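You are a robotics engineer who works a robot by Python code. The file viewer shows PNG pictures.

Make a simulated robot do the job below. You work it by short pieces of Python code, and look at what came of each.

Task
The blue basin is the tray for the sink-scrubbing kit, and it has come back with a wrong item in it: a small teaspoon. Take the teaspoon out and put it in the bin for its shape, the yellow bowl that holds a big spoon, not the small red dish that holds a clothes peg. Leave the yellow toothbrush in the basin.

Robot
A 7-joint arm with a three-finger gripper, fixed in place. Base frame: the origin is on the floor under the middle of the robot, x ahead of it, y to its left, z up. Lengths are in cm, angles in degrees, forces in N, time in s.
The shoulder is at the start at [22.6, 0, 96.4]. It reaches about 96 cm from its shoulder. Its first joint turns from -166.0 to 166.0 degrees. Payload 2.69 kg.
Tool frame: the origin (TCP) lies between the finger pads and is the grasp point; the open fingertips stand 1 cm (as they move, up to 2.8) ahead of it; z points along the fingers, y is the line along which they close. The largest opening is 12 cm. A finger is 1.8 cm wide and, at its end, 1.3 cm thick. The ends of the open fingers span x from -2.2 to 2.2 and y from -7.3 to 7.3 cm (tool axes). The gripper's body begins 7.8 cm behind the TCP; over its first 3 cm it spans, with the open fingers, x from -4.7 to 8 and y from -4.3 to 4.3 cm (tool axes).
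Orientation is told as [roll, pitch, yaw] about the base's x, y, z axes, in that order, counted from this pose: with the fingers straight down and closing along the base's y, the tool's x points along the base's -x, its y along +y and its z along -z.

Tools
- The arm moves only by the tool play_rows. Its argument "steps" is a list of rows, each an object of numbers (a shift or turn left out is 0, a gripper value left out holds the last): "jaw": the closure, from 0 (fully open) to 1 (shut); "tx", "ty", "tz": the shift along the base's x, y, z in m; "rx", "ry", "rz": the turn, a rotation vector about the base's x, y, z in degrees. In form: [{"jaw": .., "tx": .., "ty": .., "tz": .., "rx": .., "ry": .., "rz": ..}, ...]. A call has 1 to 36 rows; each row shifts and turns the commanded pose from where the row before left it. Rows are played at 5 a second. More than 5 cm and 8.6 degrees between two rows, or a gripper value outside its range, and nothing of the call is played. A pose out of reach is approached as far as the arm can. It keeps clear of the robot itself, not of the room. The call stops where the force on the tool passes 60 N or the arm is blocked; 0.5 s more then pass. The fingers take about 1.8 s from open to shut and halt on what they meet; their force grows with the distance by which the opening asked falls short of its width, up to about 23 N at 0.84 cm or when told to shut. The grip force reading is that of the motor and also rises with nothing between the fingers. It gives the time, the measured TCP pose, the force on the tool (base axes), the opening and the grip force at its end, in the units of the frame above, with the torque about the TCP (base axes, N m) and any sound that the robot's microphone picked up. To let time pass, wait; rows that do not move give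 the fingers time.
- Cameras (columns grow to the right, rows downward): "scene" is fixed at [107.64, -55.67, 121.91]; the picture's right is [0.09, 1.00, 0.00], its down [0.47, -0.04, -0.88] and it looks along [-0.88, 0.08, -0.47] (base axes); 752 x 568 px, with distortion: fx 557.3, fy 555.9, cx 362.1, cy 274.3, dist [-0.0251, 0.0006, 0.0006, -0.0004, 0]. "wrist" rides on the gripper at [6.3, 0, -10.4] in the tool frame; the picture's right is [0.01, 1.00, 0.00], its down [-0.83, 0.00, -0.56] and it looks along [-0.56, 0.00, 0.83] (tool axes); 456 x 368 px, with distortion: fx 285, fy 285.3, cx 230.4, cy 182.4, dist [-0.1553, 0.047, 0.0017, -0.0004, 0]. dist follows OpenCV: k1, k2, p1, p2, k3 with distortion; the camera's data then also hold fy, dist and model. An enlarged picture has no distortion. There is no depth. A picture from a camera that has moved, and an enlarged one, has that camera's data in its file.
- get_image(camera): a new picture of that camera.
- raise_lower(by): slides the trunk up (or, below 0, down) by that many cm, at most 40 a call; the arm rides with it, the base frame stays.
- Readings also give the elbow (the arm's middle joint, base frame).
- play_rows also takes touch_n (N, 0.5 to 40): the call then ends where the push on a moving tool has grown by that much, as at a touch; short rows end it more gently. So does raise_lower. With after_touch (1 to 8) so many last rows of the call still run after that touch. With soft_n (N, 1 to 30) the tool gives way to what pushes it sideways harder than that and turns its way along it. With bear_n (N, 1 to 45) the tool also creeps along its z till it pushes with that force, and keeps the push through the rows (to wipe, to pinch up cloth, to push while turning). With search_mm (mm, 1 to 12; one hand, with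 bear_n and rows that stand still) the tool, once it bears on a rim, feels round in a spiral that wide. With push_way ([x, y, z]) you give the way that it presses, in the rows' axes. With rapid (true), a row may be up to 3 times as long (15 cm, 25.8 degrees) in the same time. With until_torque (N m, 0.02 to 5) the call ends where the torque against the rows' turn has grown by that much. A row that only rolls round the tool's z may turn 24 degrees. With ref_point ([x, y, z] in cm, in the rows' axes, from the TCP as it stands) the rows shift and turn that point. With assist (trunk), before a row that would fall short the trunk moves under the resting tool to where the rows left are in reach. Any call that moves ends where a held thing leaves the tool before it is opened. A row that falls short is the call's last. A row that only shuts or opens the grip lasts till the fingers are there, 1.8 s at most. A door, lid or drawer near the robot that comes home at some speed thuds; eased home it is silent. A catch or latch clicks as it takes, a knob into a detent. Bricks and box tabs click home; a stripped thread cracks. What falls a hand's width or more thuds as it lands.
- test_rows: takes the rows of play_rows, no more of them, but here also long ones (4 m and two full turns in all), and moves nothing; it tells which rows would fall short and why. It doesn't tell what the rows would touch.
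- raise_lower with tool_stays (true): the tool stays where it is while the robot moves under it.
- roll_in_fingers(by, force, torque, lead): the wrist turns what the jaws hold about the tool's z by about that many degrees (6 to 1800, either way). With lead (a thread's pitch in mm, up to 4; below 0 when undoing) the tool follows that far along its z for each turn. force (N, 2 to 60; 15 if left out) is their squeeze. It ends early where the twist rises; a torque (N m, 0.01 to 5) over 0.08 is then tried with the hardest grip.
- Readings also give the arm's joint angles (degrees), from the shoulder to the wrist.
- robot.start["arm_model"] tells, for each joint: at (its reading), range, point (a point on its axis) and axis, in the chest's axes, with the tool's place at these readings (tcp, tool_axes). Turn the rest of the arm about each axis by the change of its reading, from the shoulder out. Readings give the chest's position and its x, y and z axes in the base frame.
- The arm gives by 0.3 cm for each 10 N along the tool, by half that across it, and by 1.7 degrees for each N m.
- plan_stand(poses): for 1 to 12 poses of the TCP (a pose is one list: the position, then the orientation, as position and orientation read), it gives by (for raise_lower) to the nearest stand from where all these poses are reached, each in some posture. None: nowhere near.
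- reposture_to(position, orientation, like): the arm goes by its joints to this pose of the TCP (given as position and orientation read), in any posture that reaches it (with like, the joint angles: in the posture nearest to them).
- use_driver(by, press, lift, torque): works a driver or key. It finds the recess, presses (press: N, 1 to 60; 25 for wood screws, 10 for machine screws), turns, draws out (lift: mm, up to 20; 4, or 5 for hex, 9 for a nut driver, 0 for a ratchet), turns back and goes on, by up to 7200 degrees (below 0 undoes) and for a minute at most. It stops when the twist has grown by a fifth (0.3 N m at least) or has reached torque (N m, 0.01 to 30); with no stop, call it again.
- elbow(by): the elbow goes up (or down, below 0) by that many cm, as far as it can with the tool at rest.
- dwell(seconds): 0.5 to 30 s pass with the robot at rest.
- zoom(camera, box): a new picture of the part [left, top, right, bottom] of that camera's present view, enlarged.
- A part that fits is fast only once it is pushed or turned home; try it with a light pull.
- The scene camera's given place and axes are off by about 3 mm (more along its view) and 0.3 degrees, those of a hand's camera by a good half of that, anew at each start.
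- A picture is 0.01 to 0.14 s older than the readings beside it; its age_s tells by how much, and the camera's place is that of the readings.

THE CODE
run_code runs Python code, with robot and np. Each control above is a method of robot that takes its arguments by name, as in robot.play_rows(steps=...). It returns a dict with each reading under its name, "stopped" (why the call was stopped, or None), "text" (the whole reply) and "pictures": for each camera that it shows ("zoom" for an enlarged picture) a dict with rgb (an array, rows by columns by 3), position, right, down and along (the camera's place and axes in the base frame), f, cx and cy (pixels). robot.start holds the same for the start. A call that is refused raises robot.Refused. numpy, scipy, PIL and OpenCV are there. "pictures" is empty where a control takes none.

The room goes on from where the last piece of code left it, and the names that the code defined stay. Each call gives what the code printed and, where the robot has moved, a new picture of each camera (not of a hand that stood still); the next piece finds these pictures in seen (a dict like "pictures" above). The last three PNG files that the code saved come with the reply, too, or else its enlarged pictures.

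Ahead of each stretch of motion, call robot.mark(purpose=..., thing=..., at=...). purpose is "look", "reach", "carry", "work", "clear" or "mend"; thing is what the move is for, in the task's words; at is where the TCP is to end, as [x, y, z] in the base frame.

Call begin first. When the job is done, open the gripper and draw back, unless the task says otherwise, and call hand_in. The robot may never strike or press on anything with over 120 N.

Request:
begin()

```text
The code runs in /workdir/runs/start0.
clock: 0.0
position: [1.86, -34.44, 97.84]
orientation: [-0.1, 0.0, 0.0]
ft_force: [-0.1, -0.8, -0.2]
wrist_torque: [0.01, 0.0, 0.01]
width: 12.01
grasp_force: 0.0
joint angles: [62.8, 106.5, 62.2, 109.4, 63.9, 109.1, -0.8]
elbow: [35.37, -31.62, 108.27]
trunk travel left (down, up): [-54.1, 7.2]
chest position: [12.62, -0.02, 96.39]
chest axes: [[1.0, 0.0002, 0.0], [-0.0002, 1.0, 0.0], [0.0, 0.0, 1.0]]
at 0 s; pictures: scene, wrist
```

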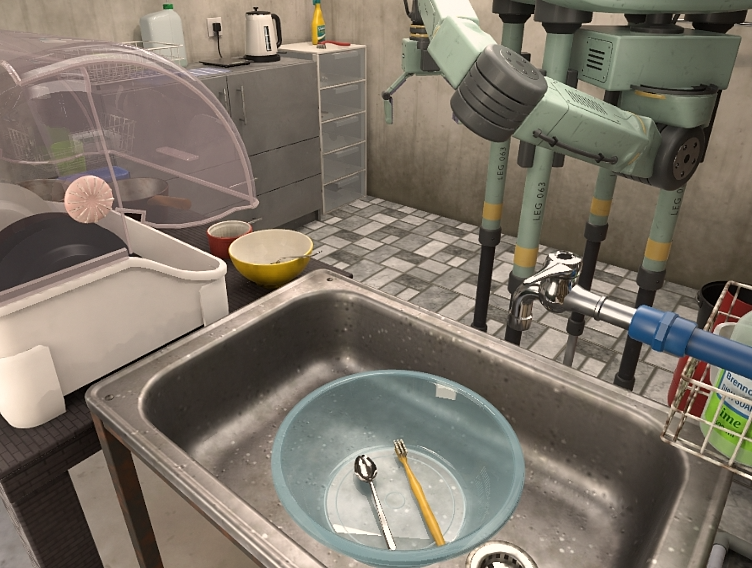

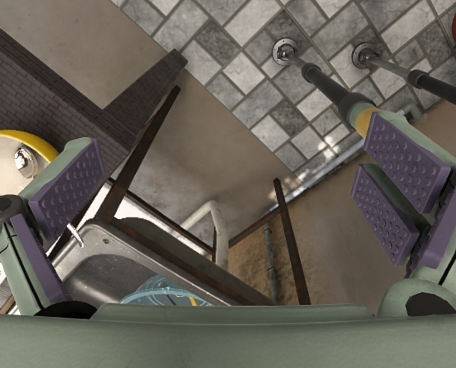

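```python
from PIL import Image
print({k:v for k,v in robot.start.items() if k not in('pictures',)})
for c,p in robot.start['pictures'].items():
    print(c,{k:v for k,v in p.items() if k!='rgb'})
z1=robot.zoom(camera='scene',box=[320,420,480,568])
z2=robot.zoom(camera='scene',box=[190,190,350,310])
z3=robot.zoom(camera='wrist',box=[0,100,228,330])
for z in (z1,z2,z3):
    print(z['text']); print({k:v for k,v in z['pictures']['zoom'].items() if k!='rgb'}, z['pictures']['zoom']['rgb'].shape)
```

```text
{'stopped': None, 'text': 'clock: 0.0\nposition: [1.86, -34.44, 97.84]\norientation: [-0.1, 0.0, 0.0]\nft_force: [-0.1, -0.8, -0.2]\nwrist_torque: [0.01, 0.0, 0.01]\nwidth: 12.01\ngrasp_force: 0.0\njoint angles: [62.8, 106.5, 62.2, 109.4, 63.9, 109.1, -0.8]\nelbow: [35.37, -31.62, 108.27]\ntrunk travel left (down, up): [-54.1, 7.2]\nchest position: [12.62, -0.02, 96.39]\nchest axes: [[1.0, 0.0002, 0.0], [-0.0002, 1.0, 0.0], [0.0, 0.0, 1.0]]', 'clock': 0.0, 'position': [1.86, -34.44, 97.84], 'orientation': [-0.1, 0.0, 0.0], 'ft_force': [-0.1, -0.8, -0.2], 'wrist_torque': [0.01, 0.0, 0.01], 'width': 12.01, 'grasp_force': 0.0, 'joint angles': [62.8, 106.5, 62.2, 109.4, 63.9, 109.1, -0.8], 'elbow': [35.37, -31.62, 108.27], 'trunk travel left (down, up)': [-54.1, 7.2], 'chest position': [12.62, -0.02, 96.39], 'chest axes': [[1.0, 0.0002, 0.0], [-0.0002, 1.0, 0.0], [0.0, 0.0, 1.0]], 'arm_model': {'at': [62.78, 106.49, 62.22, 109.44, 63.85, 109.07, -0.83], 'range': [[-164.0, 164.0], [-66.0, 124.0], [-147.0, 147.0], [2.0, 147.0], [-164.0, 164.0], [-115.0, 115.0], [-172.0, 172.0]], 'point': [[10.0, 0.0, 10.0], [10.0, 0.0, 0.0], [14.74, -9.21, 3.07], [22.8, -31.71, 11.8], [12.38, -34.73, 17.03], [-10.75, -34.41, 25.03], [-10.75, -34.41, 18.03]], 'axis': [[0.0, 0.0, -1.0], [-0.8892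, -0.4575, 0.0], [0.4386, -0.8526, 0.2839], [-0.2995, -0.4366, -0.8484], [-0.945, 0.0131, 0.3268], [-0.0139, -0.9999, 0.0], [-0.0001, 0.0, -1.0]], 'slides': [False, False, False, False, False, False, False], 'tcp': [-10.76, -34.41, 1.49], 'tool_axes': [[-1.0, -0.0006, 0.0001], [-0.0006, 1.0, 0.0], [-0.0001, 0.0, -1.0]]}}
scene {'position': array([107.64, -55.67, 121.91]), 'right': array([0.0922, 0.9957, 0.    ]), 'down': array([ 0.4695, -0.0435, -0.8818]), 'along': array([-0.8781,  0.0813, -0.4715]), 'f': 557.3, 'cx': 362.1, 'cy': 274.3, 'fy': 555.9, 'dist': array([-0.0251,  0.0006,  0.0006, -0.0004,  0.    ]), 'model': 'radial', 'age_s': 0.021}
wrist {'position': array([ -4.42, -34.36, 108.34]), 'right': array([-0.006 ,  1.    , -0.0011]), 'down': array([0.8313, 0.0056, 0.5558]), 'along': array([ 0.5558,  0.0024, -0.8313]), 'f': 285.0, 'cx': 230.4, 'cy': 182.4, 'fy': 285.3, 'dist': array([-0.1553,  0.047 ,  0.0017, -0.0004,  0.    ]), 'model': 'radial', 'age_s': 0.022}
3.77 times; it has an f, cx and cy of its own
{'position': array([107.64, -55.67, 121.91]), 'right': array([0.0922, 0.9957, 0.    ]), 'down': array([ 0.4695, -0.0435, -0.8818]), 'along': array([-0.8781,  0.0813, -0.4715]), 'f': 2102.7, 'cx': 231.5, 'cy': -551.9, 'age_s': 0.021} (567, 752, 3)
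4.69 times; it has an f, cx and cy of its own
{'position': array([107.64, -55.67, 121.91]), 'right': array([0.0922, 0.9957, 0.    ]), 'down': array([ 0.4695, -0.0435, -0.8818]), 'along': array([-0.8781,  0.0813, -0.4715]), 'f': 2611.3, 'cx': 808.6, 'cy': 398.2, 'age_s': 0.021} (567, 752, 3)
1.44 times; it has an f, cx and cy of its own
{'position': array([ -4.42, -34.36, 108.34]), 'right': array([-0.006 ,  1.    , -0.0011]), 'down': array([0.8313, 0.0056, 0.5558]), 'along': array([ 0.5558,  0.0024, -0.8313]), 'f': 411.2, 'cx': 382.4, 'cy': 133.1, 'age_s': 0.022} (373, 456, 3)
at 0 s; pictures: 002_zoom.png, 003_zoom.png, 004_zoom.png
```

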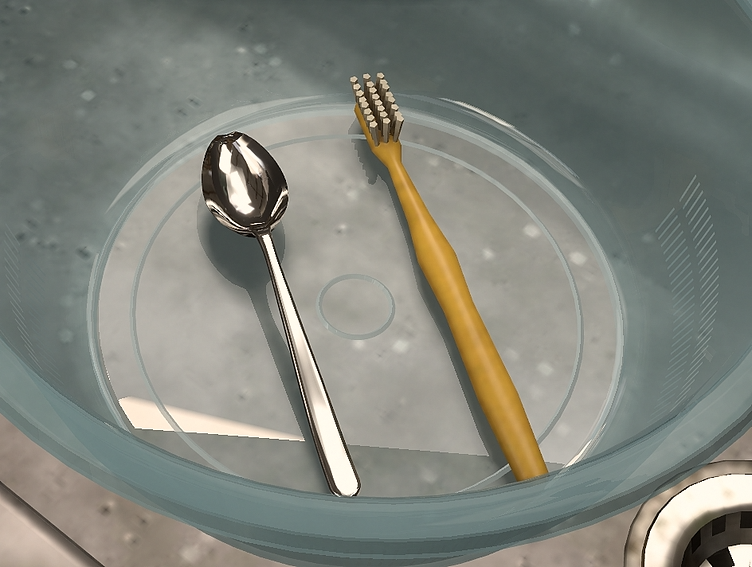

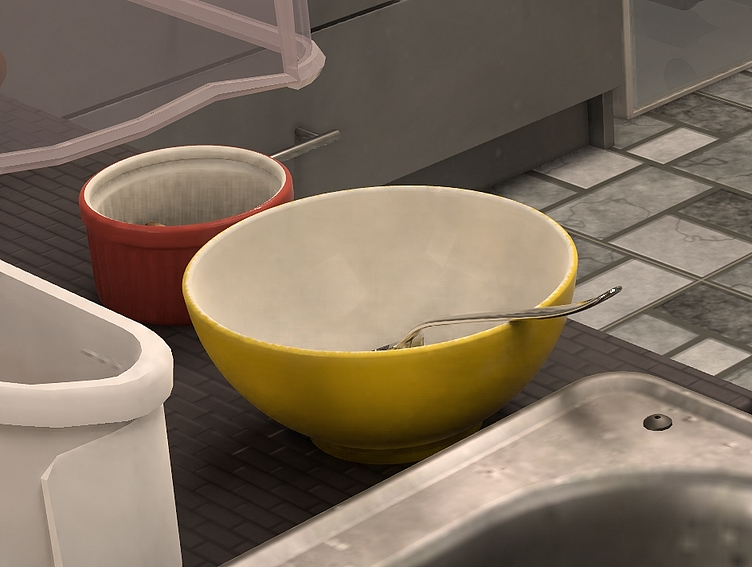

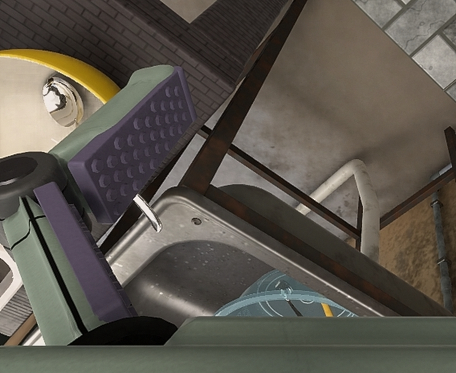

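```python
import cv2
def ray(p,u,v):
    if 'dist' in p:
        K=np.array([[p['f'],0,p['cx']],[0,p.get('fy',p['f']),p['cy']],[0,0,1]])
        x,y=cv2.undistortPointsIter(np.array([[[u,v]]],float),K,np.array(p['dist']),None,None,(3,100,1e-9))[0,0]
    else:
        x,y=(u-p['cx'])/p['f'],(v-p['cy'])/p['f']
    d=x*np.array(p['right'])+y*np.array(p['down'])+np.array(p['along'])
    return np.array(p['position']),d/np.linalg.norm(d)
def atz(p,u,v,z):
    o,d=ray(p,u,v); return o+d*(z-o[2])/d[2]
def tri(*rs):
    A=np.zeros((3,3));b=np.zeros(3)
    for o,d in rs:
        M=np.eye(3)-np.outer(d,d);A+=M;b+=M@o
    X=np.linalg.solve(A,b)
    return X,[np.linalg.norm(np.cross(X-o,d)) for o,d in rs]
def proj(p,X):
    r=np.array(X,float)-p['position']; x,y,z=r@p['right'],r@p['down'],r@p['along']
    x/=z;y/=z
    if 'dist' in p:
        k1,k2,p1,p2,k3=p['dist'];r2=x*x+y*y;s=1+k1*r2+k2*r2*r2+k3*r2**3
        x,y=x*s+2*p1*x*y+p2*(r2+2*x*x),y*s+p1*(r2+2*y*y)+2*p2*x*y
    return np.array([p['cx']+p['f']*x,p['cy']+p.get('fy',p['f'])*y])
np.set_printoptions(precision=2,suppress=True)
S0=robot.start['pictures']['scene'];W0=robot.start['pictures']['wrist']
Z1,Z2,Z3=[z['pictures']['zoom'] for z in (z1,z2,z3)]
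print('bolt',tri(ray(Z2,657,421),ray(Z3,196,221)))
print('bigspoon tip',tri(ray(Z2,621,289),ray(Z3,160,230)))
Z4=robot.zoom(camera='wrist',box=[115,255,215,325])['pictures']['zoom']
Z5=robot.zoom(camera='scene',box=[255,355,545,568])['pictures']['zoom']
Z6=robot.zoom(camera='scene',box=[480,220,752,420])['pictures']['zoom']
```

```text
bolt (array([ 26.99, -53.55,  77.96]), [np.float64(0.0010622113270483478), np.float64(0.0010622113270421208)])
bigspoon tip (array([ 24.17, -54.65,  81.83]), [np.float64(0.05404048776669729), np.float64(0.054040487766678816)])
at 0 s; pictures: 005_zoom.png, 006_zoom.png, 007_zoom.png
```

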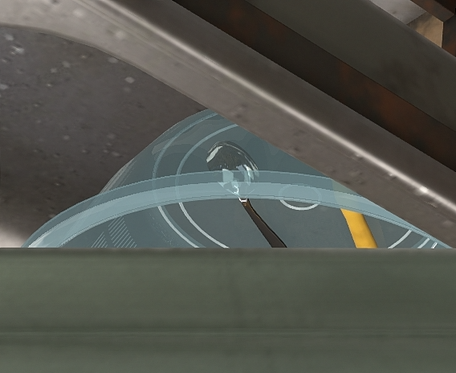

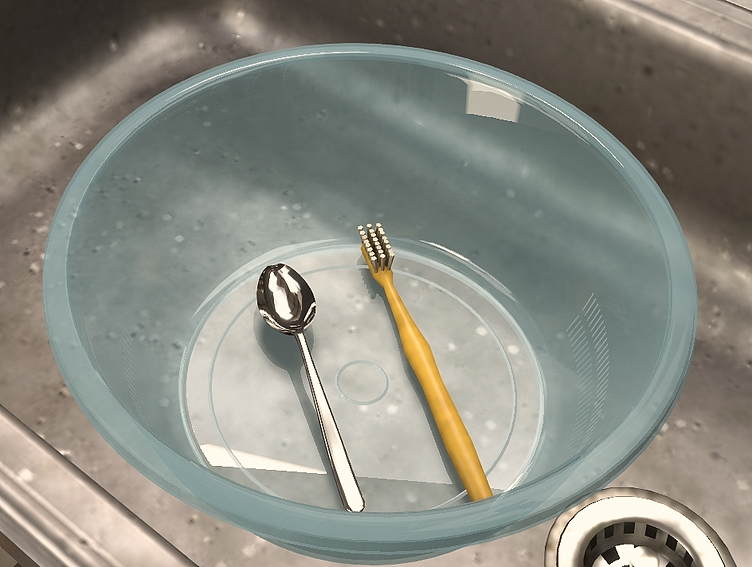

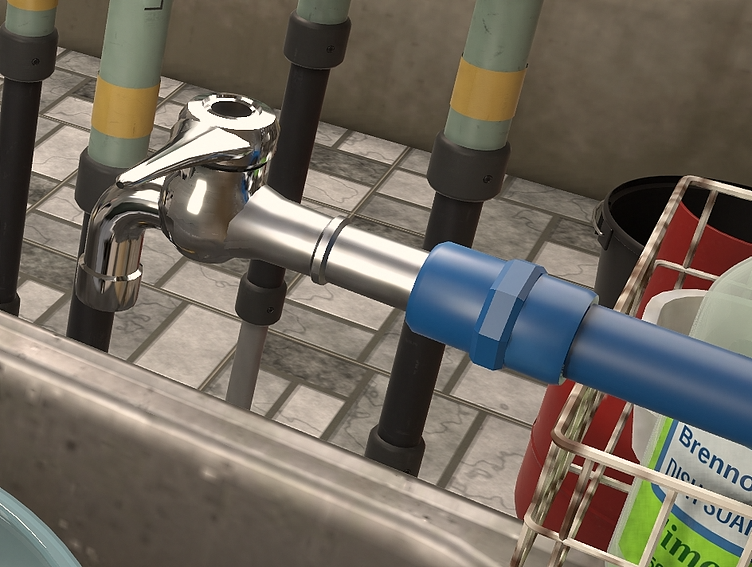

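```python
print('neck',tri(ray(Z1,263,233),ray(Z4,243,200)))
print('centre',tri(ray(Z1,356,306),ray(Z4,300,198)))
print('tip',tri(ray(Z1,228,132),ray(Z4,217,143)))
for z in (60,61,62,63):
    print(z,[atz(Z1,*q,z) for q in [(228,132),(263,233),(346,495),(365,90),(440,260),(530,475)]])
print('sink rim',[atz(S0,*q,78) for q in [(325,268),(86,395),(665,408),(280,565),(735,470)]])
from scipy.optimize import least_squares
def fitc(P):
    P=np.array(P)[:,:2]
    r=least_squares(lambda c:np.linalg.norm(P-c[:2],axis=1)-c[2],[*P.mean(0),10]);return r.x,np.abs(r.fun).max()
rim5=[(44,280),(100,145),(200,74),(360,43),(520,76),(640,160),(697,300),(640,450),(520,525),(370,541),(200,505),(100,425)]
rim4=[(25,243),(100,195),(160,179),(230,170),(300,176),(360,193),(420,225)]
for z in (70,72,73,74,75,76,78):
    print(z,fitc([atz(Z5,*q,z) for q in rim5]),fitc([atz(Z5,*q,z) for q in rim5]+[atz(Z4,*q,z) for q in rim4]))
bowl2=[(183,285),(215,237),(300,199),(400,185),(500,197),(560,225),(578,260),(545,307),(450,346),(340,358),(250,343),(200,315)]
bowl3=[(0,54),(40,60),(70,74),(100,97)]
for z in (78,79,80,81,82,83):
    print(z,fitc([atz(Z2,*q,z) for q in bowl2]),fitc([atz(Z2,*q,z) for q in bowl2]+[atz(Z3,*q,z) for q in bowl3]))
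```

```text
neck (array([ 58.42, -50.13,  65.76]), [np.float64(0.07204647158941606), np.float64(0.07204647158942937)])
centre (array([ 60.4 , -47.24,  64.27]), [np.float64(0.07074748143774894), np.float64(0.07074748143776265)])
tip (array([ 53.59, -50.95,  65.47]), [np.float64(0.16545690947708452), np.float64(0.16545690947709557)])
60 [array([ 48.4 , -50.32,  60.  ]), array([ 53.4 , -49.49,  60.  ]), array([ 64.17, -47.93,  60.  ]), array([ 46.71, -44.7 ,  60.  ]), array([ 55.21, -43.22,  60.  ]), array([ 64.01, -41.85,  60.  ])]
61 [array([ 49.36, -50.41,  61.  ]), array([ 54.28, -49.59,  61.  ]), array([ 64.87, -48.05,  61.  ]), array([ 47.7 , -44.88,  61.  ]), array([ 56.05, -43.43,  61.  ]), array([ 64.72, -42.07,  61.  ])]
62 [array([ 50.32, -50.5 ,  62.  ]), array([ 55.15, -49.69,  62.  ]), array([ 65.57, -48.18,  62.  ]), array([ 48.68, -45.06,  62.  ]), array([ 56.9 , -43.63,  62.  ]), array([ 65.42, -42.29,  62.  ])]
63 [array([ 51.27, -50.58,  63.  ]), array([ 56.03, -49.79,  63.  ]), array([ 66.28, -48.3 ,  63.  ]), array([ 49.67, -45.23,  63.  ]), array([ 57.75, -43.83,  63.  ]), array([ 66.13, -42.52,  63.  ])]
sink rim [array([ 23.  , -54.19,  78.  ]), array([ 53.32, -83.75,  78.  ]), array([ 61.92, -16.14,  78.  ]), array([ 77.38, -59.85,  78.  ]), array([ 71.46, -14.22,  78.  ])]
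70 (array([ 57.17, -46.55,  15.63]), np.float64(0.20437672981671895)) (array([ 59.89, -47.12,  13.82]), np.float64(4.658301982744748))
72 (array([ 59.12, -46.9 ,  15.03]), np.float64(0.19650245786500697)) (array([ 60.22, -47.2 ,  14.32]), np.float64(2.2832145656193124))
73 (array([ 60.09, -47.08,  14.73]), np.float64(0.192565321735243)) (array([ 60.25, -47.25,  14.61]), np.float64(1.2440382344614598))
74 (array([ 61.06, -47.25,  14.42]), np.float64(0.18862818565133388)) (array([ 60.22, -47.3 ,  14.91]), np.float64(1.312338226974827))
75 (array([ 62.04, -47.43,  14.12]), np.float64(0.18469104978447604)) (array([ 60.11, -47.34,  15.25]), np.float64(2.967080030835927))
76 (array([ 63.01, -47.61,  13.82]), np.float64(0.1807539138119374)) (array([ 59.94, -47.35,  15.6 ]), np.float64(4.786413922022206))
78 (array([ 64.95, -47.96,  13.22]), np.float64(0.1728796417511127)) (array([ 59.31, -47.33,  16.41]), np.float64(8.792161794568763))
78 (array([ 13.28, -63.79,   7.77]), np.float64(0.19516734237543432)) (array([ 14.  , -64.17,   7.27]), np.float64(1.8433082040372506))
79 (array([ 15.43, -63.61,   7.59]), np.float64(0.19072262945464047)) (array([ 15.49, -63.64,   7.55]), np.float64(0.29292758394944585))
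80 (array([ 17.58, -63.42,   7.41]), np.float64(0.18627791623469214)) (array([ 16.81, -63.13,   7.86]), np.float64(1.4232961864983285))
81 (array([ 19.73, -63.24,   7.24]), np.float64(0.18183320323065733)) (array([ 17.99, -62.63,   8.22]), np.float64(2.7273142356120257))
82 (array([ 21.88, -63.05,   7.06]), np.float64(0.17738849028596526)) (array([ 18.99, -62.13,   8.64]), np.float64(4.361177647446021))
83 (array([ 24.03, -62.87,   6.88]), np.float64(0.17294377728265697)) (array([ 19.62, -61.54,   9.16]), np.float64(6.3254620660161045))
at 0 s; pictures: none, as the robot has not moved
```

```python
from scipy.spatial.transform import Rotation as Rot, Slerp
from scipy.interpolate import CubicSpline
AM=robot.start['arm_model']
R0=np.diag([-1.,1,-1])
def Rof(o): return Rot.from_euler('xyz',o,degrees=True)
def fk(q,chest=robot.start['chest position']):
    T=np.eye(4);pts=[];axs=[]
    for i in range(7):
        p=np.array(AM['point'][i]);a=np.array(AM['axis'][i]);a=a/np.linalg.norm(a)
        pts.append(T[:3,:3]@p+T[:3,3]+chest);axs.append(T[:3,:3]@a)
        R=Rot.from_rotvec(a*np.radians(q[i]-AM['at'][i])).as_matrix()
        M=np.eye(4);M[:3,:3]=R;M[:3,3]=p-R@p;T=T@M
    return T[:3,:3]@np.array(AM['tcp'])+T[:3,3]+chest,T[:3,:3],np.array(pts),np.array(axs)
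def sim(q,rows,chest=robot.start['chest position']):
    q=np.array(q,float);p,R,_,_=fk(q,chest);out=[]
    for r in rows:
        p=p+100*np.array([r.get(k,0) for k in('tx','ty','tz')]);R=Rot.from_rotvec([r.get(k,0) for k in('rx','ry','rz')],degrees=True).as_matrix()@R
        for _ in range(20):
            pc,Rc,P,A=fk(q,chest)
            J=np.vstack([np.cross(A,pc-P).T/30,A.T]);e=np.r_[(p-pc)/30,Rot.from_matrix(R@Rc.T).as_rotvec()]
            q+=0.5*np.degrees(np.linalg.pinv(J)@e)
        out.append((q.copy(),P[3],P[5],pc))
    return out
def path(st,wps,ori,n,jaw=None):
    P=np.array([st['position']]+list(wps),float)
    s=np.r_[0,np.cumsum(np.linalg.norm(np.diff(P,axis=0),axis=1))];s/=s[-1]
    cs=CubicSpline(s,P,bc_type='natural')
    t=np.linspace(0,1,n+1);u=0.35*t+0.65*(3*t**2-2*t**3)
    X=cs(u);Rs=Slerp([0,1],Rot.concatenate([Rof(st['orientation']),Rof(ori)]))(np.clip(u,0,1))
    rows=[]
    for i in range(n):
        d=(X[i+1]-X[i])/100;r=(Rs[i+1]*Rs[i].inv()).as_rotvec(degrees=True)
        row=dict(tx=d[0],ty=d[1],tz=d[2],rx=r[0],ry=r[1],rz=r[2])
        if jaw is not None: row['jaw']=jaw[0]+(jaw[1]-jaw[0])*(i+1)/n
        rows.append({k:float(v) for k,v in row.items()})
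    return rows
rows=path(robot.start,[(35,-46,94),(61,-49.6,80)],[0,0,10],24,jaw=(0,0.6))
print(robot.test_rows(steps=rows+[dict(tz=-0.13)]))
for o in sim(robot.start['joint angles'],rows+[dict(tz=-0.026)]*5)[::2]: print(*o)
n1=np.array([.716,-.698,0]);n2=np.array([.698,.716,0])
def atpl(p,u,v,n,c):
    o,d=ray(p,u,v);return o+d*(c-n@o)/(n@d)
print('drain',atz(S0,502,567,64),n1@atz(S0,502,567,64))
for c in (65,70,75,80): print(c,[atpl(S0,*q,n1,c) for q in [(520,328),(512,295),(565,255),(752,355)]])
Z7=robot.zoom(camera='scene',box=[0,20,330,450])['pictures']['zoom']
```

```text
{'stopped': None, 'text': 'every row is in reach', 'every row is in reach': '', 'pictures': {}}
[ 61.21 105.97  61.74 109.72  64.07 109.59   0.26] [ 36.34 -31.45 107.9 ] [  2.98 -34.88 121.43] [  2.97 -34.9   97.89]
[ 56.63 104.35  60.52 110.33  64.78 111.14   3.73] [ 39.   -30.48 107.  ] [  6.32 -36.22 121.39] [  6.31 -36.24  97.85]
[ 50.81 102.13  59.24 110.31  66.23 113.31   9.07] [ 42.27 -28.92 105.72] [ 10.92 -38.04 121.28] [ 10.91 -38.06  97.74]
[ 44.54  99.54  58.3  109.14  68.76 115.78  16.31] [ 45.6  -26.85 104.19] [ 16.48 -40.16 121.  ] [ 16.47 -40.18  97.46]
[ 38.5   96.89  58.05 106.6   72.55 117.96  25.16] [ 48.55 -24.47 102.57] [ 22.67 -42.38 120.38] [ 22.66 -42.39  96.84]
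[ 33.06  94.4   58.67 102.87  77.4  119.21  35.06] [ 50.94 -22.05 100.99] [ 29.2  -44.46 119.23] [ 29.19 -44.47  95.69]
[ 28.35  92.12  60.19  98.42  82.8  119.07  45.21] [ 52.77 -19.77  99.48] [ 35.73 -46.19 117.35] [ 35.72 -46.19  93.81]
[ 24.43  89.98  62.42  93.61  88.11 117.53  54.83] [ 54.11 -17.76  98.02] [ 42.   -47.44 114.75] [ 41.99 -47.44  91.21]
[ 21.52  88.12  64.92  88.31  92.83 115.01  63.54] [ 54.97 -16.21  96.71] [ 47.77 -48.3  111.75] [ 47.76 -48.29  88.21]
[ 19.79  86.66  67.26  82.51  96.67 112.05  71.09] [ 55.41 -15.28  95.66] [ 52.84 -48.88 108.77] [ 52.83 -48.87  85.23]
[ 19.16  85.65  69.12  76.62  99.48 109.19  77.31] [ 55.54 -14.95  94.92] [ 57.   -49.28 106.18] [ 56.99 -49.27  82.64]
[ 19.26  85.06  70.38  71.49 101.29 106.9   81.92] [ 55.48 -15.02  94.48] [ 60.01 -49.55 104.25] [ 60.   -49.53  80.71]
[ 18.92  82.79  72.09  70.38 103.13 104.24  83.45] [ 55.45 -14.82  92.95] [ 61.01 -49.64 101.  ] [ 61.   -49.62  77.46]
[ 18.23  78.76  74.78  70.91 105.81 100.39  83.77] [ 55.27 -14.36  90.29] [ 61.01 -49.64  95.8 ] [ 61.   -49.62  72.26]
[ 18.03  74.96  77.43  70.07 108.5   96.31  84.56] [ 54.81 -14.12  87.79] [ 61.01 -49.64  90.6 ] [ 61.   -49.62  67.06]
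drain [ 70.31 -36.54  64.  ] 75.8444413749442
65 [array([ 58.08, -33.55,  87.69]), array([ 57.05, -34.6 ,  91.38]), array([ 60.41, -31.16,  97.73]), array([ 72.5 , -18.76,  93.51])]
70 [array([ 62.94, -35.72,  91.05]), array([ 62.02, -36.67,  94.38]), array([ 65.04, -33.56, 100.1 ]), array([ 75.95, -22.38,  96.3 ])]
75 [array([ 67.81, -37.89,  94.41]), array([ 66.98, -38.74,  97.38]), array([ 69.68, -35.97, 102.48]), array([ 79.4 , -26.01,  99.09])]
80 [array([ 72.67, -40.07,  97.77]), array([ 71.95, -40.81, 100.37]), array([ 74.32, -38.38, 104.85]), array([ 82.85, -29.63, 101.88])]
at 0 s; pictures: scene, wrist, 009_zoom.png
```

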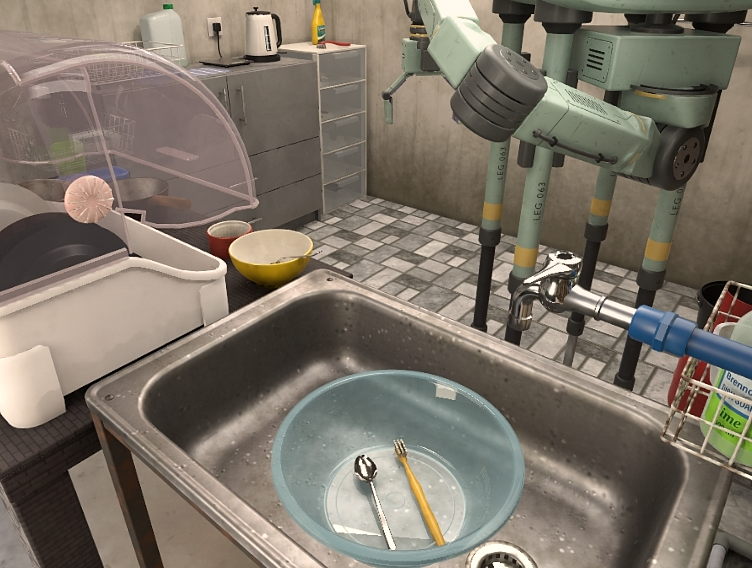

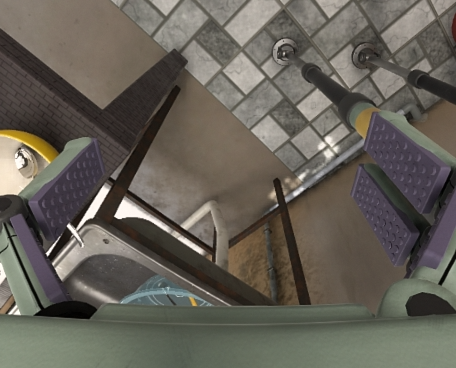

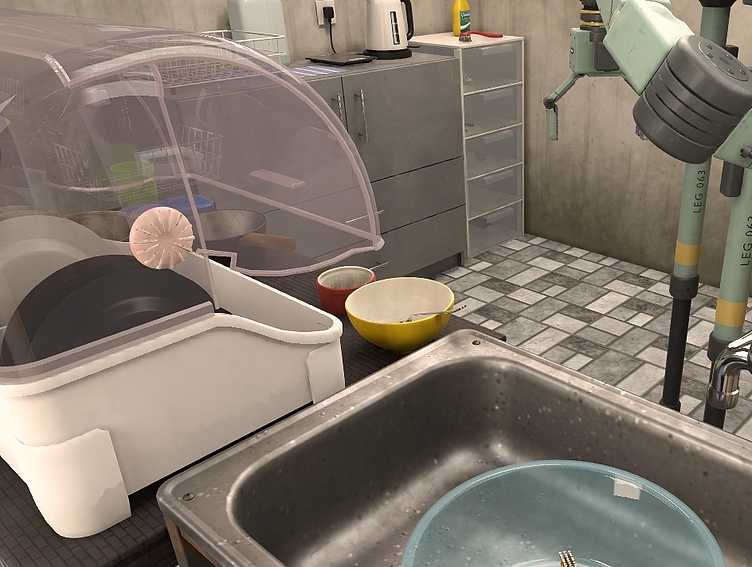

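```python
def null_walk(q,sgn,n=12,step=6,chest=robot.start['chest position']):
    q=np.array(q,float);p,R,_,_=fk(q,chest);out=[];prev=None
    for k in range(n):
        pc,Rc,P,A=fk(q,chest);J=np.vstack([np.cross(A,pc-P).T/30,A.T]);v=np.linalg.svd(J)[2][-1]
        if prev is None:
            if (fk(q+v,chest)[2][3][2]-P[3][2])*sgn<0:v=-v
        elif v@prev<0:v=-v
        prev=v;q=q+step*v
        for _ in range(10):
            pc,Rc,P,A=fk(q,chest);J=np.vstack([np.cross(A,pc-P).T/30,A.T]);e=np.r_[(p-pc)/30,Rot.from_matrix(R@Rc.T).as_rotvec()]
            q+=np.degrees(np.linalg.pinv(J)@e)
        out.append((q.copy(),P[3]))
    return out
ss=sim(robot.start['joint angles'],rows+[dict(tz=-0.026)]*5)
for nm,q,k in(('start',robot.start['joint angles'],0),('mid',ss[12][0],13),('end',ss[-1][0],29)):
    print(nm)
    for o in null_walk(q,1,n=10,step=10):
        rest=(rows+[dict(tz=-0.026)]*5)[k:]
        print(*o, sim(o[0],rest)[-1][1] if rest else '')
Z8=robot.zoom(camera='scene',box=[600,260,752,500])['pictures']['zoom']
```

```text
start
[ 59.96 111.98  65.59 109.4   60.41 103.7    2.17] [ 36.28 -30.05 111.22] [ 55.31 -13.94  89.58]
[ 57.36 117.6   68.82 109.4   56.72  98.5    5.41] [ 36.74 -28.16 114.2 ] [ 55.67 -13.88  91.47]
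[ 55.   123.3   71.91 109.4   52.8   93.56   8.92] [ 36.78 -26.1  117.08] [ 55.87 -13.95  93.43]
[ 52.88 129.05  74.91 109.4   48.63  88.91  12.71] [ 36.43 -23.91 119.79] [ 55.9  -14.15  95.38]
[ 51.01 134.79  77.85 109.4   44.21  84.63  16.79] [ 35.68 -21.64 122.28] [ 55.76 -14.48  97.3 ]
[ 49.42 140.5   80.78 109.4   39.54  80.75  21.15] [ 34.59 -19.34 124.53] [ 55.46 -14.93  99.13]
[ 48.14 146.14  83.79 109.4   34.63  77.32  25.77] [ 33.18 -17.06 126.5 ] [ 55.02 -15.47 100.86]
[ 47.28 151.66  86.97 109.4   29.52  74.37  30.61] [ 31.51 -14.85 128.17] [ 54.45 -16.11 102.46]
[ 47.01 157.    90.52 109.4   24.29  71.95  35.59] [ 29.65 -12.74 129.52] [ 53.75 -16.82 103.96]
[ 47.67 162.04  94.71 109.4   19.11  70.09  40.55] [ 27.68 -10.8  130.55] [ 52.92 -17.63 105.37]
mid
[ 25.8   96.99  64.73  98.42  78.49 113.65  46.21] [ 53.24 -18.37 102.27] [ 55.31 -13.94  89.59]
[ 23.6  102.09  69.15  98.42  74.21 108.26  47.61] [ 53.32 -17.03 105.16] [ 55.68 -13.88  91.5 ]
[ 21.76 107.36  73.49  98.42  69.89 102.97  49.39] [ 53.   -15.79 108.09] [ 55.88 -13.95  93.47]
[ 20.3  112.73  77.78  98.42  65.48  97.84  51.53] [ 52.29 -14.67 110.99] [ 55.9  -14.16  95.45]
[ 19.23 118.15  82.07  98.42  60.96  92.93  54.02] [ 51.22 -13.7  113.81] [ 55.75 -14.5   97.39]
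[ 18.6  123.55  86.43  98.42  56.31  88.29  56.84] [ 49.82 -12.89 116.47] [ 55.44 -14.96  99.25]
[ 18.45 128.86  90.93  98.42  51.51  84.    59.97] [ 48.13 -12.25 118.93] [ 54.98 -15.52 100.98]
[ 18.85 133.99  95.63  98.42  46.6   80.11  63.38] [ 46.22 -11.79 121.15] [ 54.4  -16.15 102.57]
[ 19.86 138.87 100.62  98.42  41.62  76.68  66.99] [ 44.17 -11.49 123.08] [ 53.73 -16.84 104.01]
[ 21.56 143.4  105.97  98.42  36.65  73.75  70.72] [ 42.06 -11.35 124.71] [ 52.97 -17.57 105.28]
end
[ 17.34  78.9   83.29  70.07 102.71  92.46  83.48] [ 55.37 -13.92  89.86] 
[17.07 82.93 89.1  70.07 96.94 88.48 82.79] [ 55.75 -13.88  92.01] 
[17.21 86.98 94.88 70.07 91.16 84.43 82.5 ] [ 55.91 -14.01  94.2 ] 
[ 17.76  91.   100.65  70.06  85.36  80.38  82.63] [ 55.85 -14.31  96.37] 
[ 18.7   94.9  106.43  70.06  79.52  76.4   83.17] [ 55.59 -14.75  98.47] 
[ 20.02  98.63 112.23  70.06  73.63  72.56  84.12] [ 55.13 -15.34 100.47] 
[ 21.69 102.13 118.05  70.06  67.66  68.91  85.47] [ 54.5  -16.05 102.34] 
[ 23.69 105.36 123.89  70.06  61.61  65.51  87.22] [ 53.71 -16.86 104.03] 
[ 25.97 108.27 129.75  70.06  55.49  62.4   89.34] [ 52.8  -17.73 105.54] 
[ 28.5  110.86 135.61  70.06  49.28  59.62  91.79] [ 51.8  -18.67 106.85]
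at 0 s; pictures: 011_zoom.png
```

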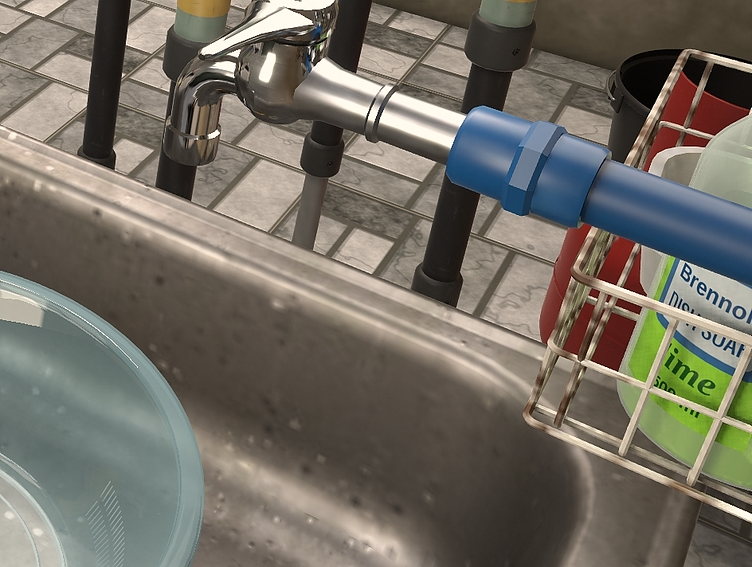

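```python
cands=null_walk(ss[23][0],1,n=15,step=10)
for o in cands[6:]: print(*o, sim(o[0],[dict(tz=-0.026)]*5)[-1][:2])
q0=np.array(robot.start['joint angles']);q1=cands[11][0]
for t in np.linspace(0,1,11):
    p,R,P,A=fk(q0+(q1-q0)*t);print(round(t,1),p,Rot.from_matrix(R).as_euler('xyz',degrees=True),'elb',P[3],'wr',P[5])
```

```text
[ 20.03 112.17 111.73  69.59  61.17  79.11  87.48] [ 53.28 -14.68 108.77] (array([ 21.72, 102.17, 118.12,  70.06,  67.58,  68.87,  85.49]), array([ 54.49, -16.06, 102.36]))
[ 21.74 115.57 117.82  69.59  55.34  75.92  89.5 ] [ 52.29 -15.21 110.45] (array([ 23.72, 105.4 , 123.97,  70.06,  61.53,  65.47,  87.25]), array([ 53.7 , -16.87, 104.05]))
[ 23.83 118.68 123.99  69.59  49.51  73.05  91.79] [ 51.2  -15.84 111.94] (array([ 26.  , 108.31, 129.84,  70.06,  55.39,  62.36,  89.37]), array([ 52.79, -17.75, 105.56]))
[ 26.27 121.47 130.25  69.59  43.68  70.51  94.32] [ 50.03 -16.55 113.24] (array([ 28.54, 110.89, 135.71,  70.06,  49.18,  59.58,  91.83]), array([ 51.78, -18.68, 106.87]))
[ 29.03 123.92 136.58  69.59  37.87  68.31  97.05] [ 48.82 -17.33 114.35] (array([ 31.28, 113.13, 141.56,  70.06,  42.9 ,  57.14,  94.59]), array([ 50.71, -19.64, 107.99]))
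[ 32.05 126.01 142.99  69.59  32.09  66.45  99.93] [ 47.58 -18.15 115.28] (array([ 34.19, 115.03, 147.41,  70.06,  36.56,  55.05,  97.61]), array([ 49.58, -20.63, 108.93]))
[ 35.31 127.75 149.45  69.59  26.34  64.92 102.93] [ 46.33 -19.01 116.03] (array([ 37.23, 116.58, 153.22,  70.06,  30.17,  53.32, 100.85]), array([ 48.42, -21.61, 109.69]))
[ 38.75 129.14 155.97  69.59  20.64  63.71 106.02] [ 45.08 -19.89 116.62] (array([ 40.37, 117.82, 159.01,  70.06,  23.74,  51.94, 104.28]), array([ 47.24, -22.6 , 110.28]))
[ 42.34 130.19 162.52  69.59  14.96  62.8  109.17] [ 43.84 -20.79 117.05] (array([ 43.58, 118.74, 164.78,  70.06,  17.27,  50.9 , 107.84]), array([ 46.04, -23.57, 110.72]))
0.0 [  1.86 -34.46  97.9 ] [-0.05  0.   -0.01] elb [ 35.41 -31.73 108.2 ] wr [  1.87 -34.44 121.44]
0.1 [  3.37 -37.09  94.95] [ 5.75 -0.89 -1.82] elb [ 36.78 -30.86 108.92] wr [  2.94 -39.43 118.36]
0.2 [  5.7  -39.94  91.99] [10.63 -0.25 -2.42] elb [ 38.15 -29.9  109.61] wr [  5.42 -44.27 115.13]
0.3 [  8.96 -42.91  89.1 ] [14.19  1.38 -1.87] elb [ 39.51 -28.83 110.29] wr [  9.33 -48.69 111.91]
0.4 [ 13.25 -45.85  86.34] [16.19  3.43 -0.4 ] elb [ 40.85 -27.66 110.96] wr [ 14.57 -52.42 108.91]
0.5 [ 18.67 -48.57  83.83] [16.55  5.41  1.63] elb [ 42.16 -26.38 111.63] wr [ 21.   -55.21 106.29]
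0.6 [ 25.25 -50.82  81.68] [15.32  6.85  3.83] elb [ 43.42 -24.97 112.31] wr [ 28.37 -56.84 104.22]
0.7 [ 32.95 -52.32  80.05] [12.67  7.36  5.88] elb [ 44.62 -23.44 113.01] wr [ 36.41 -57.16 102.83]
0.8 [ 41.64 -52.79  79.12] [8.92 6.57 7.59] elb [ 45.72 -21.79 113.74] wr [ 44.77 -56.06 102.23]
0.9 [ 51.11 -51.96  79.07] [4.53 4.18 8.93] elb [ 46.72 -20.02 114.49] wr [ 53.09 -53.53 102.47]
1.0 [ 61.   -49.62  80.06] [0.05 0.   9.99] elb [ 47.58 -18.15 115.28] wr [ 61.01 -49.64 103.6 ]
at 0 s; pictures: none, as the robot has not moved
```

```python
for tgt in [(55,-49,92),(58,-49.5,90),(60,-50,92)]:
    r=path(robot.start,[tgt],[0,0,10],20)
    q=sim(q0,r)[-1][0]
    c=[o for o in null_walk(q,1,n=40,step=3) if o[0][1]<121.5][-1]
    q1=c[0]
    rest=path(dict(position=tgt,orientation=[0,0,10]),[(61,-49.6,67)],[0,0,10],8)
    print(tgt,q1,c[1],'->',[o[1] for o in sim(q1,rest)[3::4]])
    for t in np.linspace(0,1,9):
        p,R,P,A=fk(q0+(q1-q0)*t);print('  ',round(t,2),p,Rot.from_matrix(R).as_euler('xyz',degrees=True),'elb',P[3],'wr',P[5])
for t in (50,55,60,65,70):
    print(t,[ray(Z8,*q)[0]+t*ray(Z8,*q)[1] for q in [(527,418),(575,272)]])
for z in (86,88,90,92,94,96):
    a,b=atz(Z8,575,272,z),atz(Z8,685,52,z);print(z,a,b,n2@a,n2@b,np.linalg.norm(a-b))
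```

```text
(55, -49, 92) [ 18.16 120.45 100.51  73.78  57.94  89.5   81.05] [ 51.34 -13.09 114.08] -> [array([ 53.89, -13.78, 108.29]), array([ 54.93, -15.58, 101.16])]
   0.0 [  1.86 -34.46  97.9 ] [-0.05  0.   -0.01] elb [ 35.41 -31.73 108.2 ] wr [  1.87 -34.44 121.44]
   0.12 [  5.2  -38.63  96.86] [ 2.31 -0.13  0.43] elb [ 38.17 -30.16 108.97] wr [  5.16 -39.58 120.38]
   0.25 [  9.55 -42.63  95.78] [4.03 0.3  1.25] elb [ 40.75 -28.33 109.74] wr [  9.72 -44.28 119.26]
   0.38 [ 14.96 -46.21  94.73] [5.01 1.03 2.39] elb [ 43.14 -26.26 110.48] wr [ 15.47 -48.24 118.18]
   0.5 [ 21.4  -49.12  93.76] [5.2  1.78 3.76] elb [ 45.31 -23.97 111.22] wr [ 22.28 -51.2  117.19]
   0.62 [ 28.81 -51.11  92.94] [4.65 2.27 5.27] elb [ 47.24 -21.48 111.95] wr [ 29.92 -52.92 116.38]
   0.75 [ 37.03 -51.9   92.33] [3.48 2.27 6.85] elb [ 48.89 -18.82 112.66] wr [ 38.14 -53.21 115.81]
   0.88 [ 45.86 -51.27  92.01] [1.86 1.57 8.43] elb [ 50.27 -16.01 113.37] wr [ 46.62 -51.93 115.53]
   1.0 [ 55.   -49.02  92.06] [0.05 0.   9.99] elb [ 51.34 -13.09 114.08] wr [ 55.01 -49.04 115.6 ]
(58, -49.5, 90) [ 20.12 120.48 107.24  69.25  55.53  86.65  86.38] [ 51.09 -14.04 113.75] -> [array([ 53.33, -14.58, 108.79]), array([ 54.42, -16.13, 102.52])]
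   0.0 [  1.86 -34.46  97.9 ] [-0.05  0.   -0.01] elb [ 35.41 -31.73 108.2 ] wr [  1.87 -34.44 121.44]
   0.12 [  5.07 -38.81  96.5 ] [ 3.05 -0.12  0.21] elb [ 38.03 -30.25 108.93] wr [  5.03 -40.07 120.  ]
   0.25 [  9.41 -43.05  95.04] [5.32 0.52 0.96] elb [ 40.51 -28.53 109.65] wr [  9.67 -45.23 118.48]
   0.38 [ 14.97 -46.91  93.61] [6.58 1.55 2.13] elb [ 42.82 -26.59 110.35] wr [ 15.71 -49.58 116.99]
   0.5 [ 21.74 -50.07  92.29] [6.79 2.57 3.61] elb [ 44.94 -24.43 111.04] wr [ 22.97 -52.78 115.64]
   0.62 [ 29.65 -52.21  91.17] [6.03 3.22 5.24] elb [ 46.85 -22.07 111.72] wr [ 31.19 -54.55 114.54]
   0.75 [ 38.52 -53.01  90.35] [4.46 3.18 6.88] elb [ 48.53 -19.54 112.4 ] wr [ 40.04 -54.67 113.78]
   0.88 [ 48.09 -52.19  89.94] [2.35 2.17 8.47] elb [ 49.95 -16.85 113.07] wr [ 49.12 -53.01 113.44]
   1.0 [ 58.   -49.52  90.06] [0.05 0.   9.99] elb [ 51.09 -14.04 113.75] wr [ 58.01 -49.54 113.6 ]
(60, -50, 92) [ 22.88 121.49 110.46  62.03  53.03  89.    91.23] [ 50.21 -15.25 114.15] -> [array([ 52.74, -15.11, 109.56]), array([ 54.08, -16.48, 103.29])]
   0.0 [  1.86 -34.46  97.9 ] [-0.05  0.   -0.01] elb [ 35.41 -31.73 108.2 ] wr [  1.87 -34.44 121.44]
   0.12 [  5.04 -39.03  96.53] [ 3.65 -0.3   0.08] elb [ 37.83 -30.33 108.98] wr [  4.93 -40.53 120.02]
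   0.25 [  9.46 -43.5   95.12] [6.38 0.36 0.78] elb [ 40.13 -28.72 109.75] wr [  9.65 -46.11 118.51]
   0.38 [ 15.19 -47.57  93.76] [7.93 1.53 2.01] elb [ 42.28 -26.91 110.5 ] wr [ 15.94 -50.8  117.07]
   0.5 [ 22.24 -50.91  92.57] [8.23 2.75 3.58] elb [ 44.27 -24.9  111.24] wr [ 23.57 -54.2  115.84]
   0.62 [ 30.5  -53.14  91.67] [7.34 3.57 5.29] elb [ 46.08 -22.72 111.97] wr [ 32.24 -55.99 114.97]
   0.75 [ 39.78 -53.92  91.19] [5.45 3.59 6.97] elb [ 47.69 -20.37 112.7 ] wr [ 41.52 -55.96 114.58]
   0.88 [ 49.76 -52.95  91.28] [2.88 2.48 8.55] elb [ 49.07 -17.88 113.42] wr [ 50.95 -53.97 114.77]
   1.0 [ 60.   -50.02  92.06] [0.05 0.   9.99] elb [ 50.21 -15.25 114.15] wr [ 60.01 -50.04 115.6 ]
50 [array([ 78.37, -29.77,  90.73]), array([ 76.12, -27.86,  94.84])]
55 [array([ 75.44, -27.18,  87.61]), array([ 72.96, -25.08,  92.13])]
60 [array([ 72.52, -24.59,  84.49]), array([ 69.81, -22.3 ,  89.43])]
65 [array([ 69.59, -21.99,  81.38]), array([ 66.66, -19.51,  86.72])]
70 [array([ 66.66, -19.4 ,  78.26]), array([ 63.51, -16.73,  84.01])]
86 [ 65.82 -18.77  86.  ] [47.49 -0.48 86.  ] 32.499868939154624 32.80289378205827 25.89549956704605
88 [ 68.15 -20.83  88.  ] [50.84 -3.56 88.  ] 32.65431789826603 32.940465835410635 24.453255091020097
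90 [ 70.48 -22.88  90.  ] [54.19 -6.63 90.  ] 32.808766857377435 33.07803788876299 23.01101061499413
92 [ 72.81 -24.94  92.  ] [57.54 -9.7  92.  ] 32.963215816488855 33.21560994211536 21.56876613896818
94 [ 75.14 -26.99  94.  ] [ 60.89 -12.78  94.  ] 33.11766477560027 33.35318199546772 20.126521662942228
96 [ 77.47 -29.05  96.  ] [ 64.24 -15.85  96.  ] 33.272113734711674 33.490754048820094 18.684277186916262
at 0 s; pictures: none, as the robot has not moved
```

```python
tgt=(59,-49.5,97.5)
q=sim(q0,path(robot.start,[tgt],[0,0,10],20))[-1][0]
q1=[o for o in null_walk(q,1,n=40,step=3) if o[0][1]<121.5][-1][0]
tr=[fk(q0+(q1-q0)*t) for t in np.linspace(0,1,9)]
for p,R,P,A in tr: print(p,P[3],P[5])
assert min(t[0][2] for t in tr)>95 and min(t[0][1] for t in tr)>-55
robot.mark(purpose='reach',thing='teaspoon',at=list(tgt))
st=robot.reposture_to(position=list(tgt),orientation=[0,0,10],like=[float(x) for x in q1])
print(st['text'])
```

```text
[  1.86 -34.46  97.9 ] [ 35.41 -31.73 108.2 ] [  1.87 -34.44 121.44]
[  5.34 -39.29  97.34] [ 37.88 -30.29 109.01] [  5.24 -40.41 120.85]
[ 10.02 -43.87  96.74] [ 40.21 -28.64 109.82] [ 10.13 -45.83 120.2 ]
[ 15.94 -47.9   96.21] [ 42.37 -26.79 110.6 ] [ 16.43 -50.33 119.62]
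[ 23.04 -51.08  95.81] [ 44.35 -24.75 111.38] [ 23.95 -53.57 119.2 ]
[ 31.17 -53.08  95.66] [ 46.14 -22.55 112.14] [ 32.37 -55.27 119.06]
[ 40.09 -53.62  95.84] [ 47.7  -20.2  112.89] [ 41.31 -55.21 119.29]
[ 49.5  -52.49  96.44] [ 49.04 -17.72 113.64] [ 50.35 -53.3  119.96]
[ 59.   -49.52  97.56] [ 50.13 -15.13 114.38] [ 59.01 -49.54 121.1 ]
clock: 2.4
position: [58.83, -49.47, 97.53]
orientation: [0.1, 0.1, 10.0]
ft_force: [-0.6, 0.5, 0.6]
wrist_torque: [0.01, -0.02, -0.04]
width: 12.01
grasp_force: 0.1
joint angles: [22.2, 120.2, 99.2, 58.6, 59.5, 98.4, 89.3]
elbow: [50.35, -14.88, 113.95]
trunk travel left (down, up): [-54.1, 7.2]
chest position: [12.63, -0.03, 96.39]
chest axes: [[1.0, 0.0002, -0.0001], [-0.0002, 1.0, 0.0002], [0.0001, -0.0002, 1.0]]
at 2 s; pictures: scene, wrist
```

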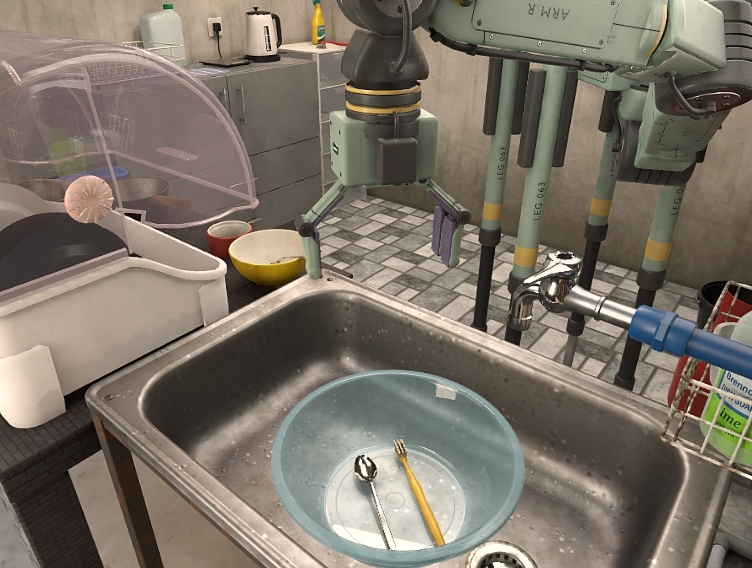

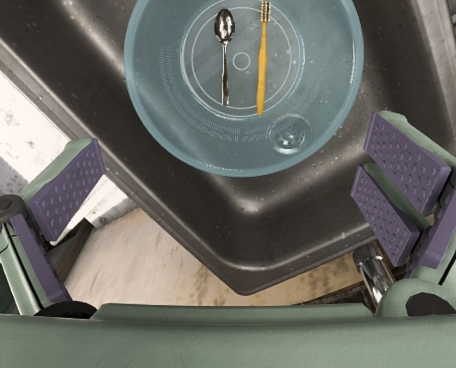

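```python
W1=seen['wrist'];S1=seen['scene']
A1=robot.zoom(camera='wrist',box=[165,0,315,121])['pictures']['zoom']
A2=robot.zoom(camera='wrist',box=[320,225,430,314])['pictures']['zoom']
A3=robot.zoom(camera='scene',box=[280,130,490,290])['pictures']['zoom']
```

```text
at 2 s; pictures: 014_zoom.png, 015_zoom.png, 016_zoom.png
```

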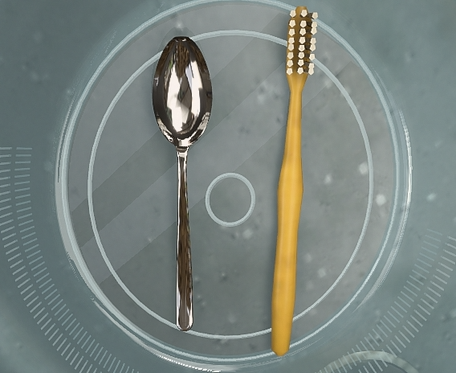

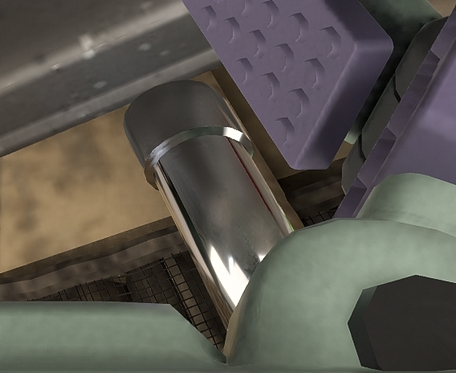

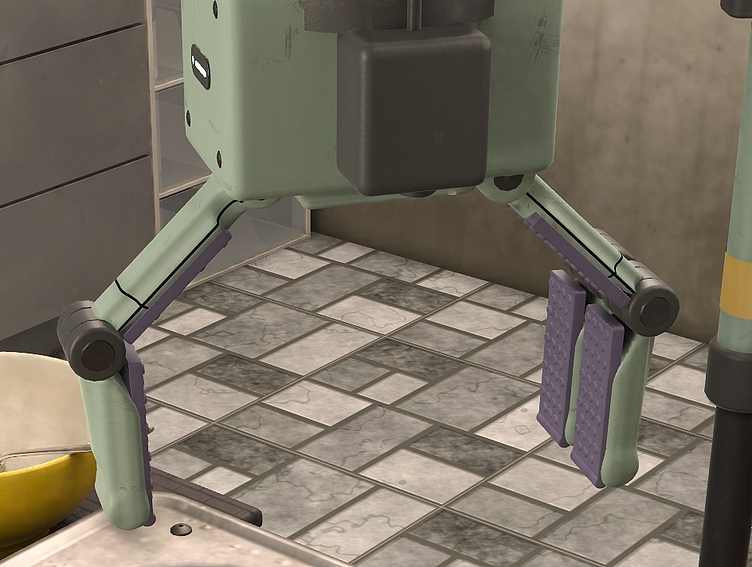

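```python
print('spout ring',tri(ray(Z6,110,270),ray(A2,200,160)))
print('neck',tri(ray(Z1,263,233),ray(A1,183,148)),tri(ray(Z1,263,233),ray(A1,183,148),ray(Z4,243,200)))
print('centre',tri(ray(Z1,356,306),ray(A1,230.5,199.5)),tri(ray(Z1,356,306),ray(A1,230.5,199.5),ray(Z4,300,198)))
print('tip',tri(ray(Z1,228,132),ray(A1,181,37)))
print('end',tri(ray(Z1,347,496),ray(A1,185,330)))
print('brush neck',tri(ray(Z1,393,163),ray(A1,297,88)),'bulge',tri(ray(Z1,438,258),ray(A1,290,185)))
print('brush end',atz(A1,281,354,64.9))
rest=path(st,[(61,-49.7,67)],[0,0,10],10)
def segd(a,b,p):
    t=np.clip((p-a)@(b-a)/((b-a)@(b-a)),0,1);return np.linalg.norm(a+t*(b-a)-p)
c=n1@tri(ray(Z6,110,270),ray(A2,200,160))[0]
F=[atpl(S0,*q,n1,c) for q in [(520,328),(518,295),(565,258),(650,328)]]
print(c,F)
for q,e,w,p in sim(st['joint angles'],rest):
    P=fk(q)[2]
    print(p,e,np.array([min(segd(P[3],P[4],f),segd(P[4],P[5],f)) for f in F]))
```

```text
spout ring (array([ 66.63, -37.6 ,  94.88]), [np.float64(0.11191959041391397), np.float64(0.1119195904139111)])
neck (array([ 58.07, -50.17,  65.34]), [np.float64(0.15040528704180428), np.float64(0.15040528704180703)]) (array([ 58.21, -50.18,  65.72]), [np.float64(0.20194206818578167), np.float64(0.2491361331148638), np.float64(0.14496387886930068)])
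centre (array([ 60.17, -47.3 ,  63.97]), [np.float64(0.16483474780365343), np.float64(0.1648347478036545)]) (array([ 60.26, -47.31,  64.23]), [np.float64(0.17924343048738428), np.float64(0.22081692445765244), np.float64(0.10214997500623538)])
tip (array([ 53.59, -50.98,  65.45]), [np.float64(0.19260979818687482), np.float64(0.19260979818687876)])
end (array([ 67.28, -48.54,  64.38]), [np.float64(0.09328638134882403), np.float64(0.09328638134885046)])
brush neck (array([ 54.63, -45.19,  64.43]), [np.float64(0.16901866817595346), np.float64(0.16901866817596184)]) bulge (array([ 58.88, -44.4 ,  64.42]), [np.float64(0.23391486510951448), np.float64(0.23391486510953216)])
brush end [ 67.5  -43.05  64.9 ]
73.95128499430704 [array([ 66.79, -37.44,  93.7 ]), array([ 66.33, -37.91,  96.95]), array([ 68.74, -35.43, 101.72]), array([ 73.94, -30.1 ,  97.98])]
[ 59.25 -49.46  95.8 ] [ 50.85 -14.82 113.49] [25.95 22.8  19.77 26.01]
[ 59.43 -49.48  93.22] [ 51.55 -14.48 112.59] [23.97 20.81 17.98 24.43]
[ 59.66 -49.51  89.93] [ 52.34 -14.19 111.37] [21.38 18.22 15.75 22.45]
[ 59.93 -49.53  86.17] [ 53.12 -14.05 109.86] [18.38 15.25 13.33 20.27]
[ 60.22 -49.56  82.16] [ 53.82 -14.08 108.12] [15.21 12.19 11.14 18.17]
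[ 60.5  -49.59  78.16] [ 54.37 -14.27 106.27] [12.18  9.38  9.6  16.39]
[ 60.77 -49.62  74.39] [ 54.75 -14.57 104.4 ] [ 9.59  7.27  9.08 15.14]
[ 61.   -49.65  71.1 ] [ 54.97 -14.92 102.69] [ 7.75  6.25  9.45 14.48]
[ 61.19 -49.67  68.52] [ 55.07 -15.25 101.29] [ 6.8   6.24 10.21 14.28]
[ 61.3  -49.68  66.9 ] [ 55.08 -15.48 100.38] [ 6.5   6.6  10.86 14.31]
at 2 s; pictures: none, as the robot has not moved
```

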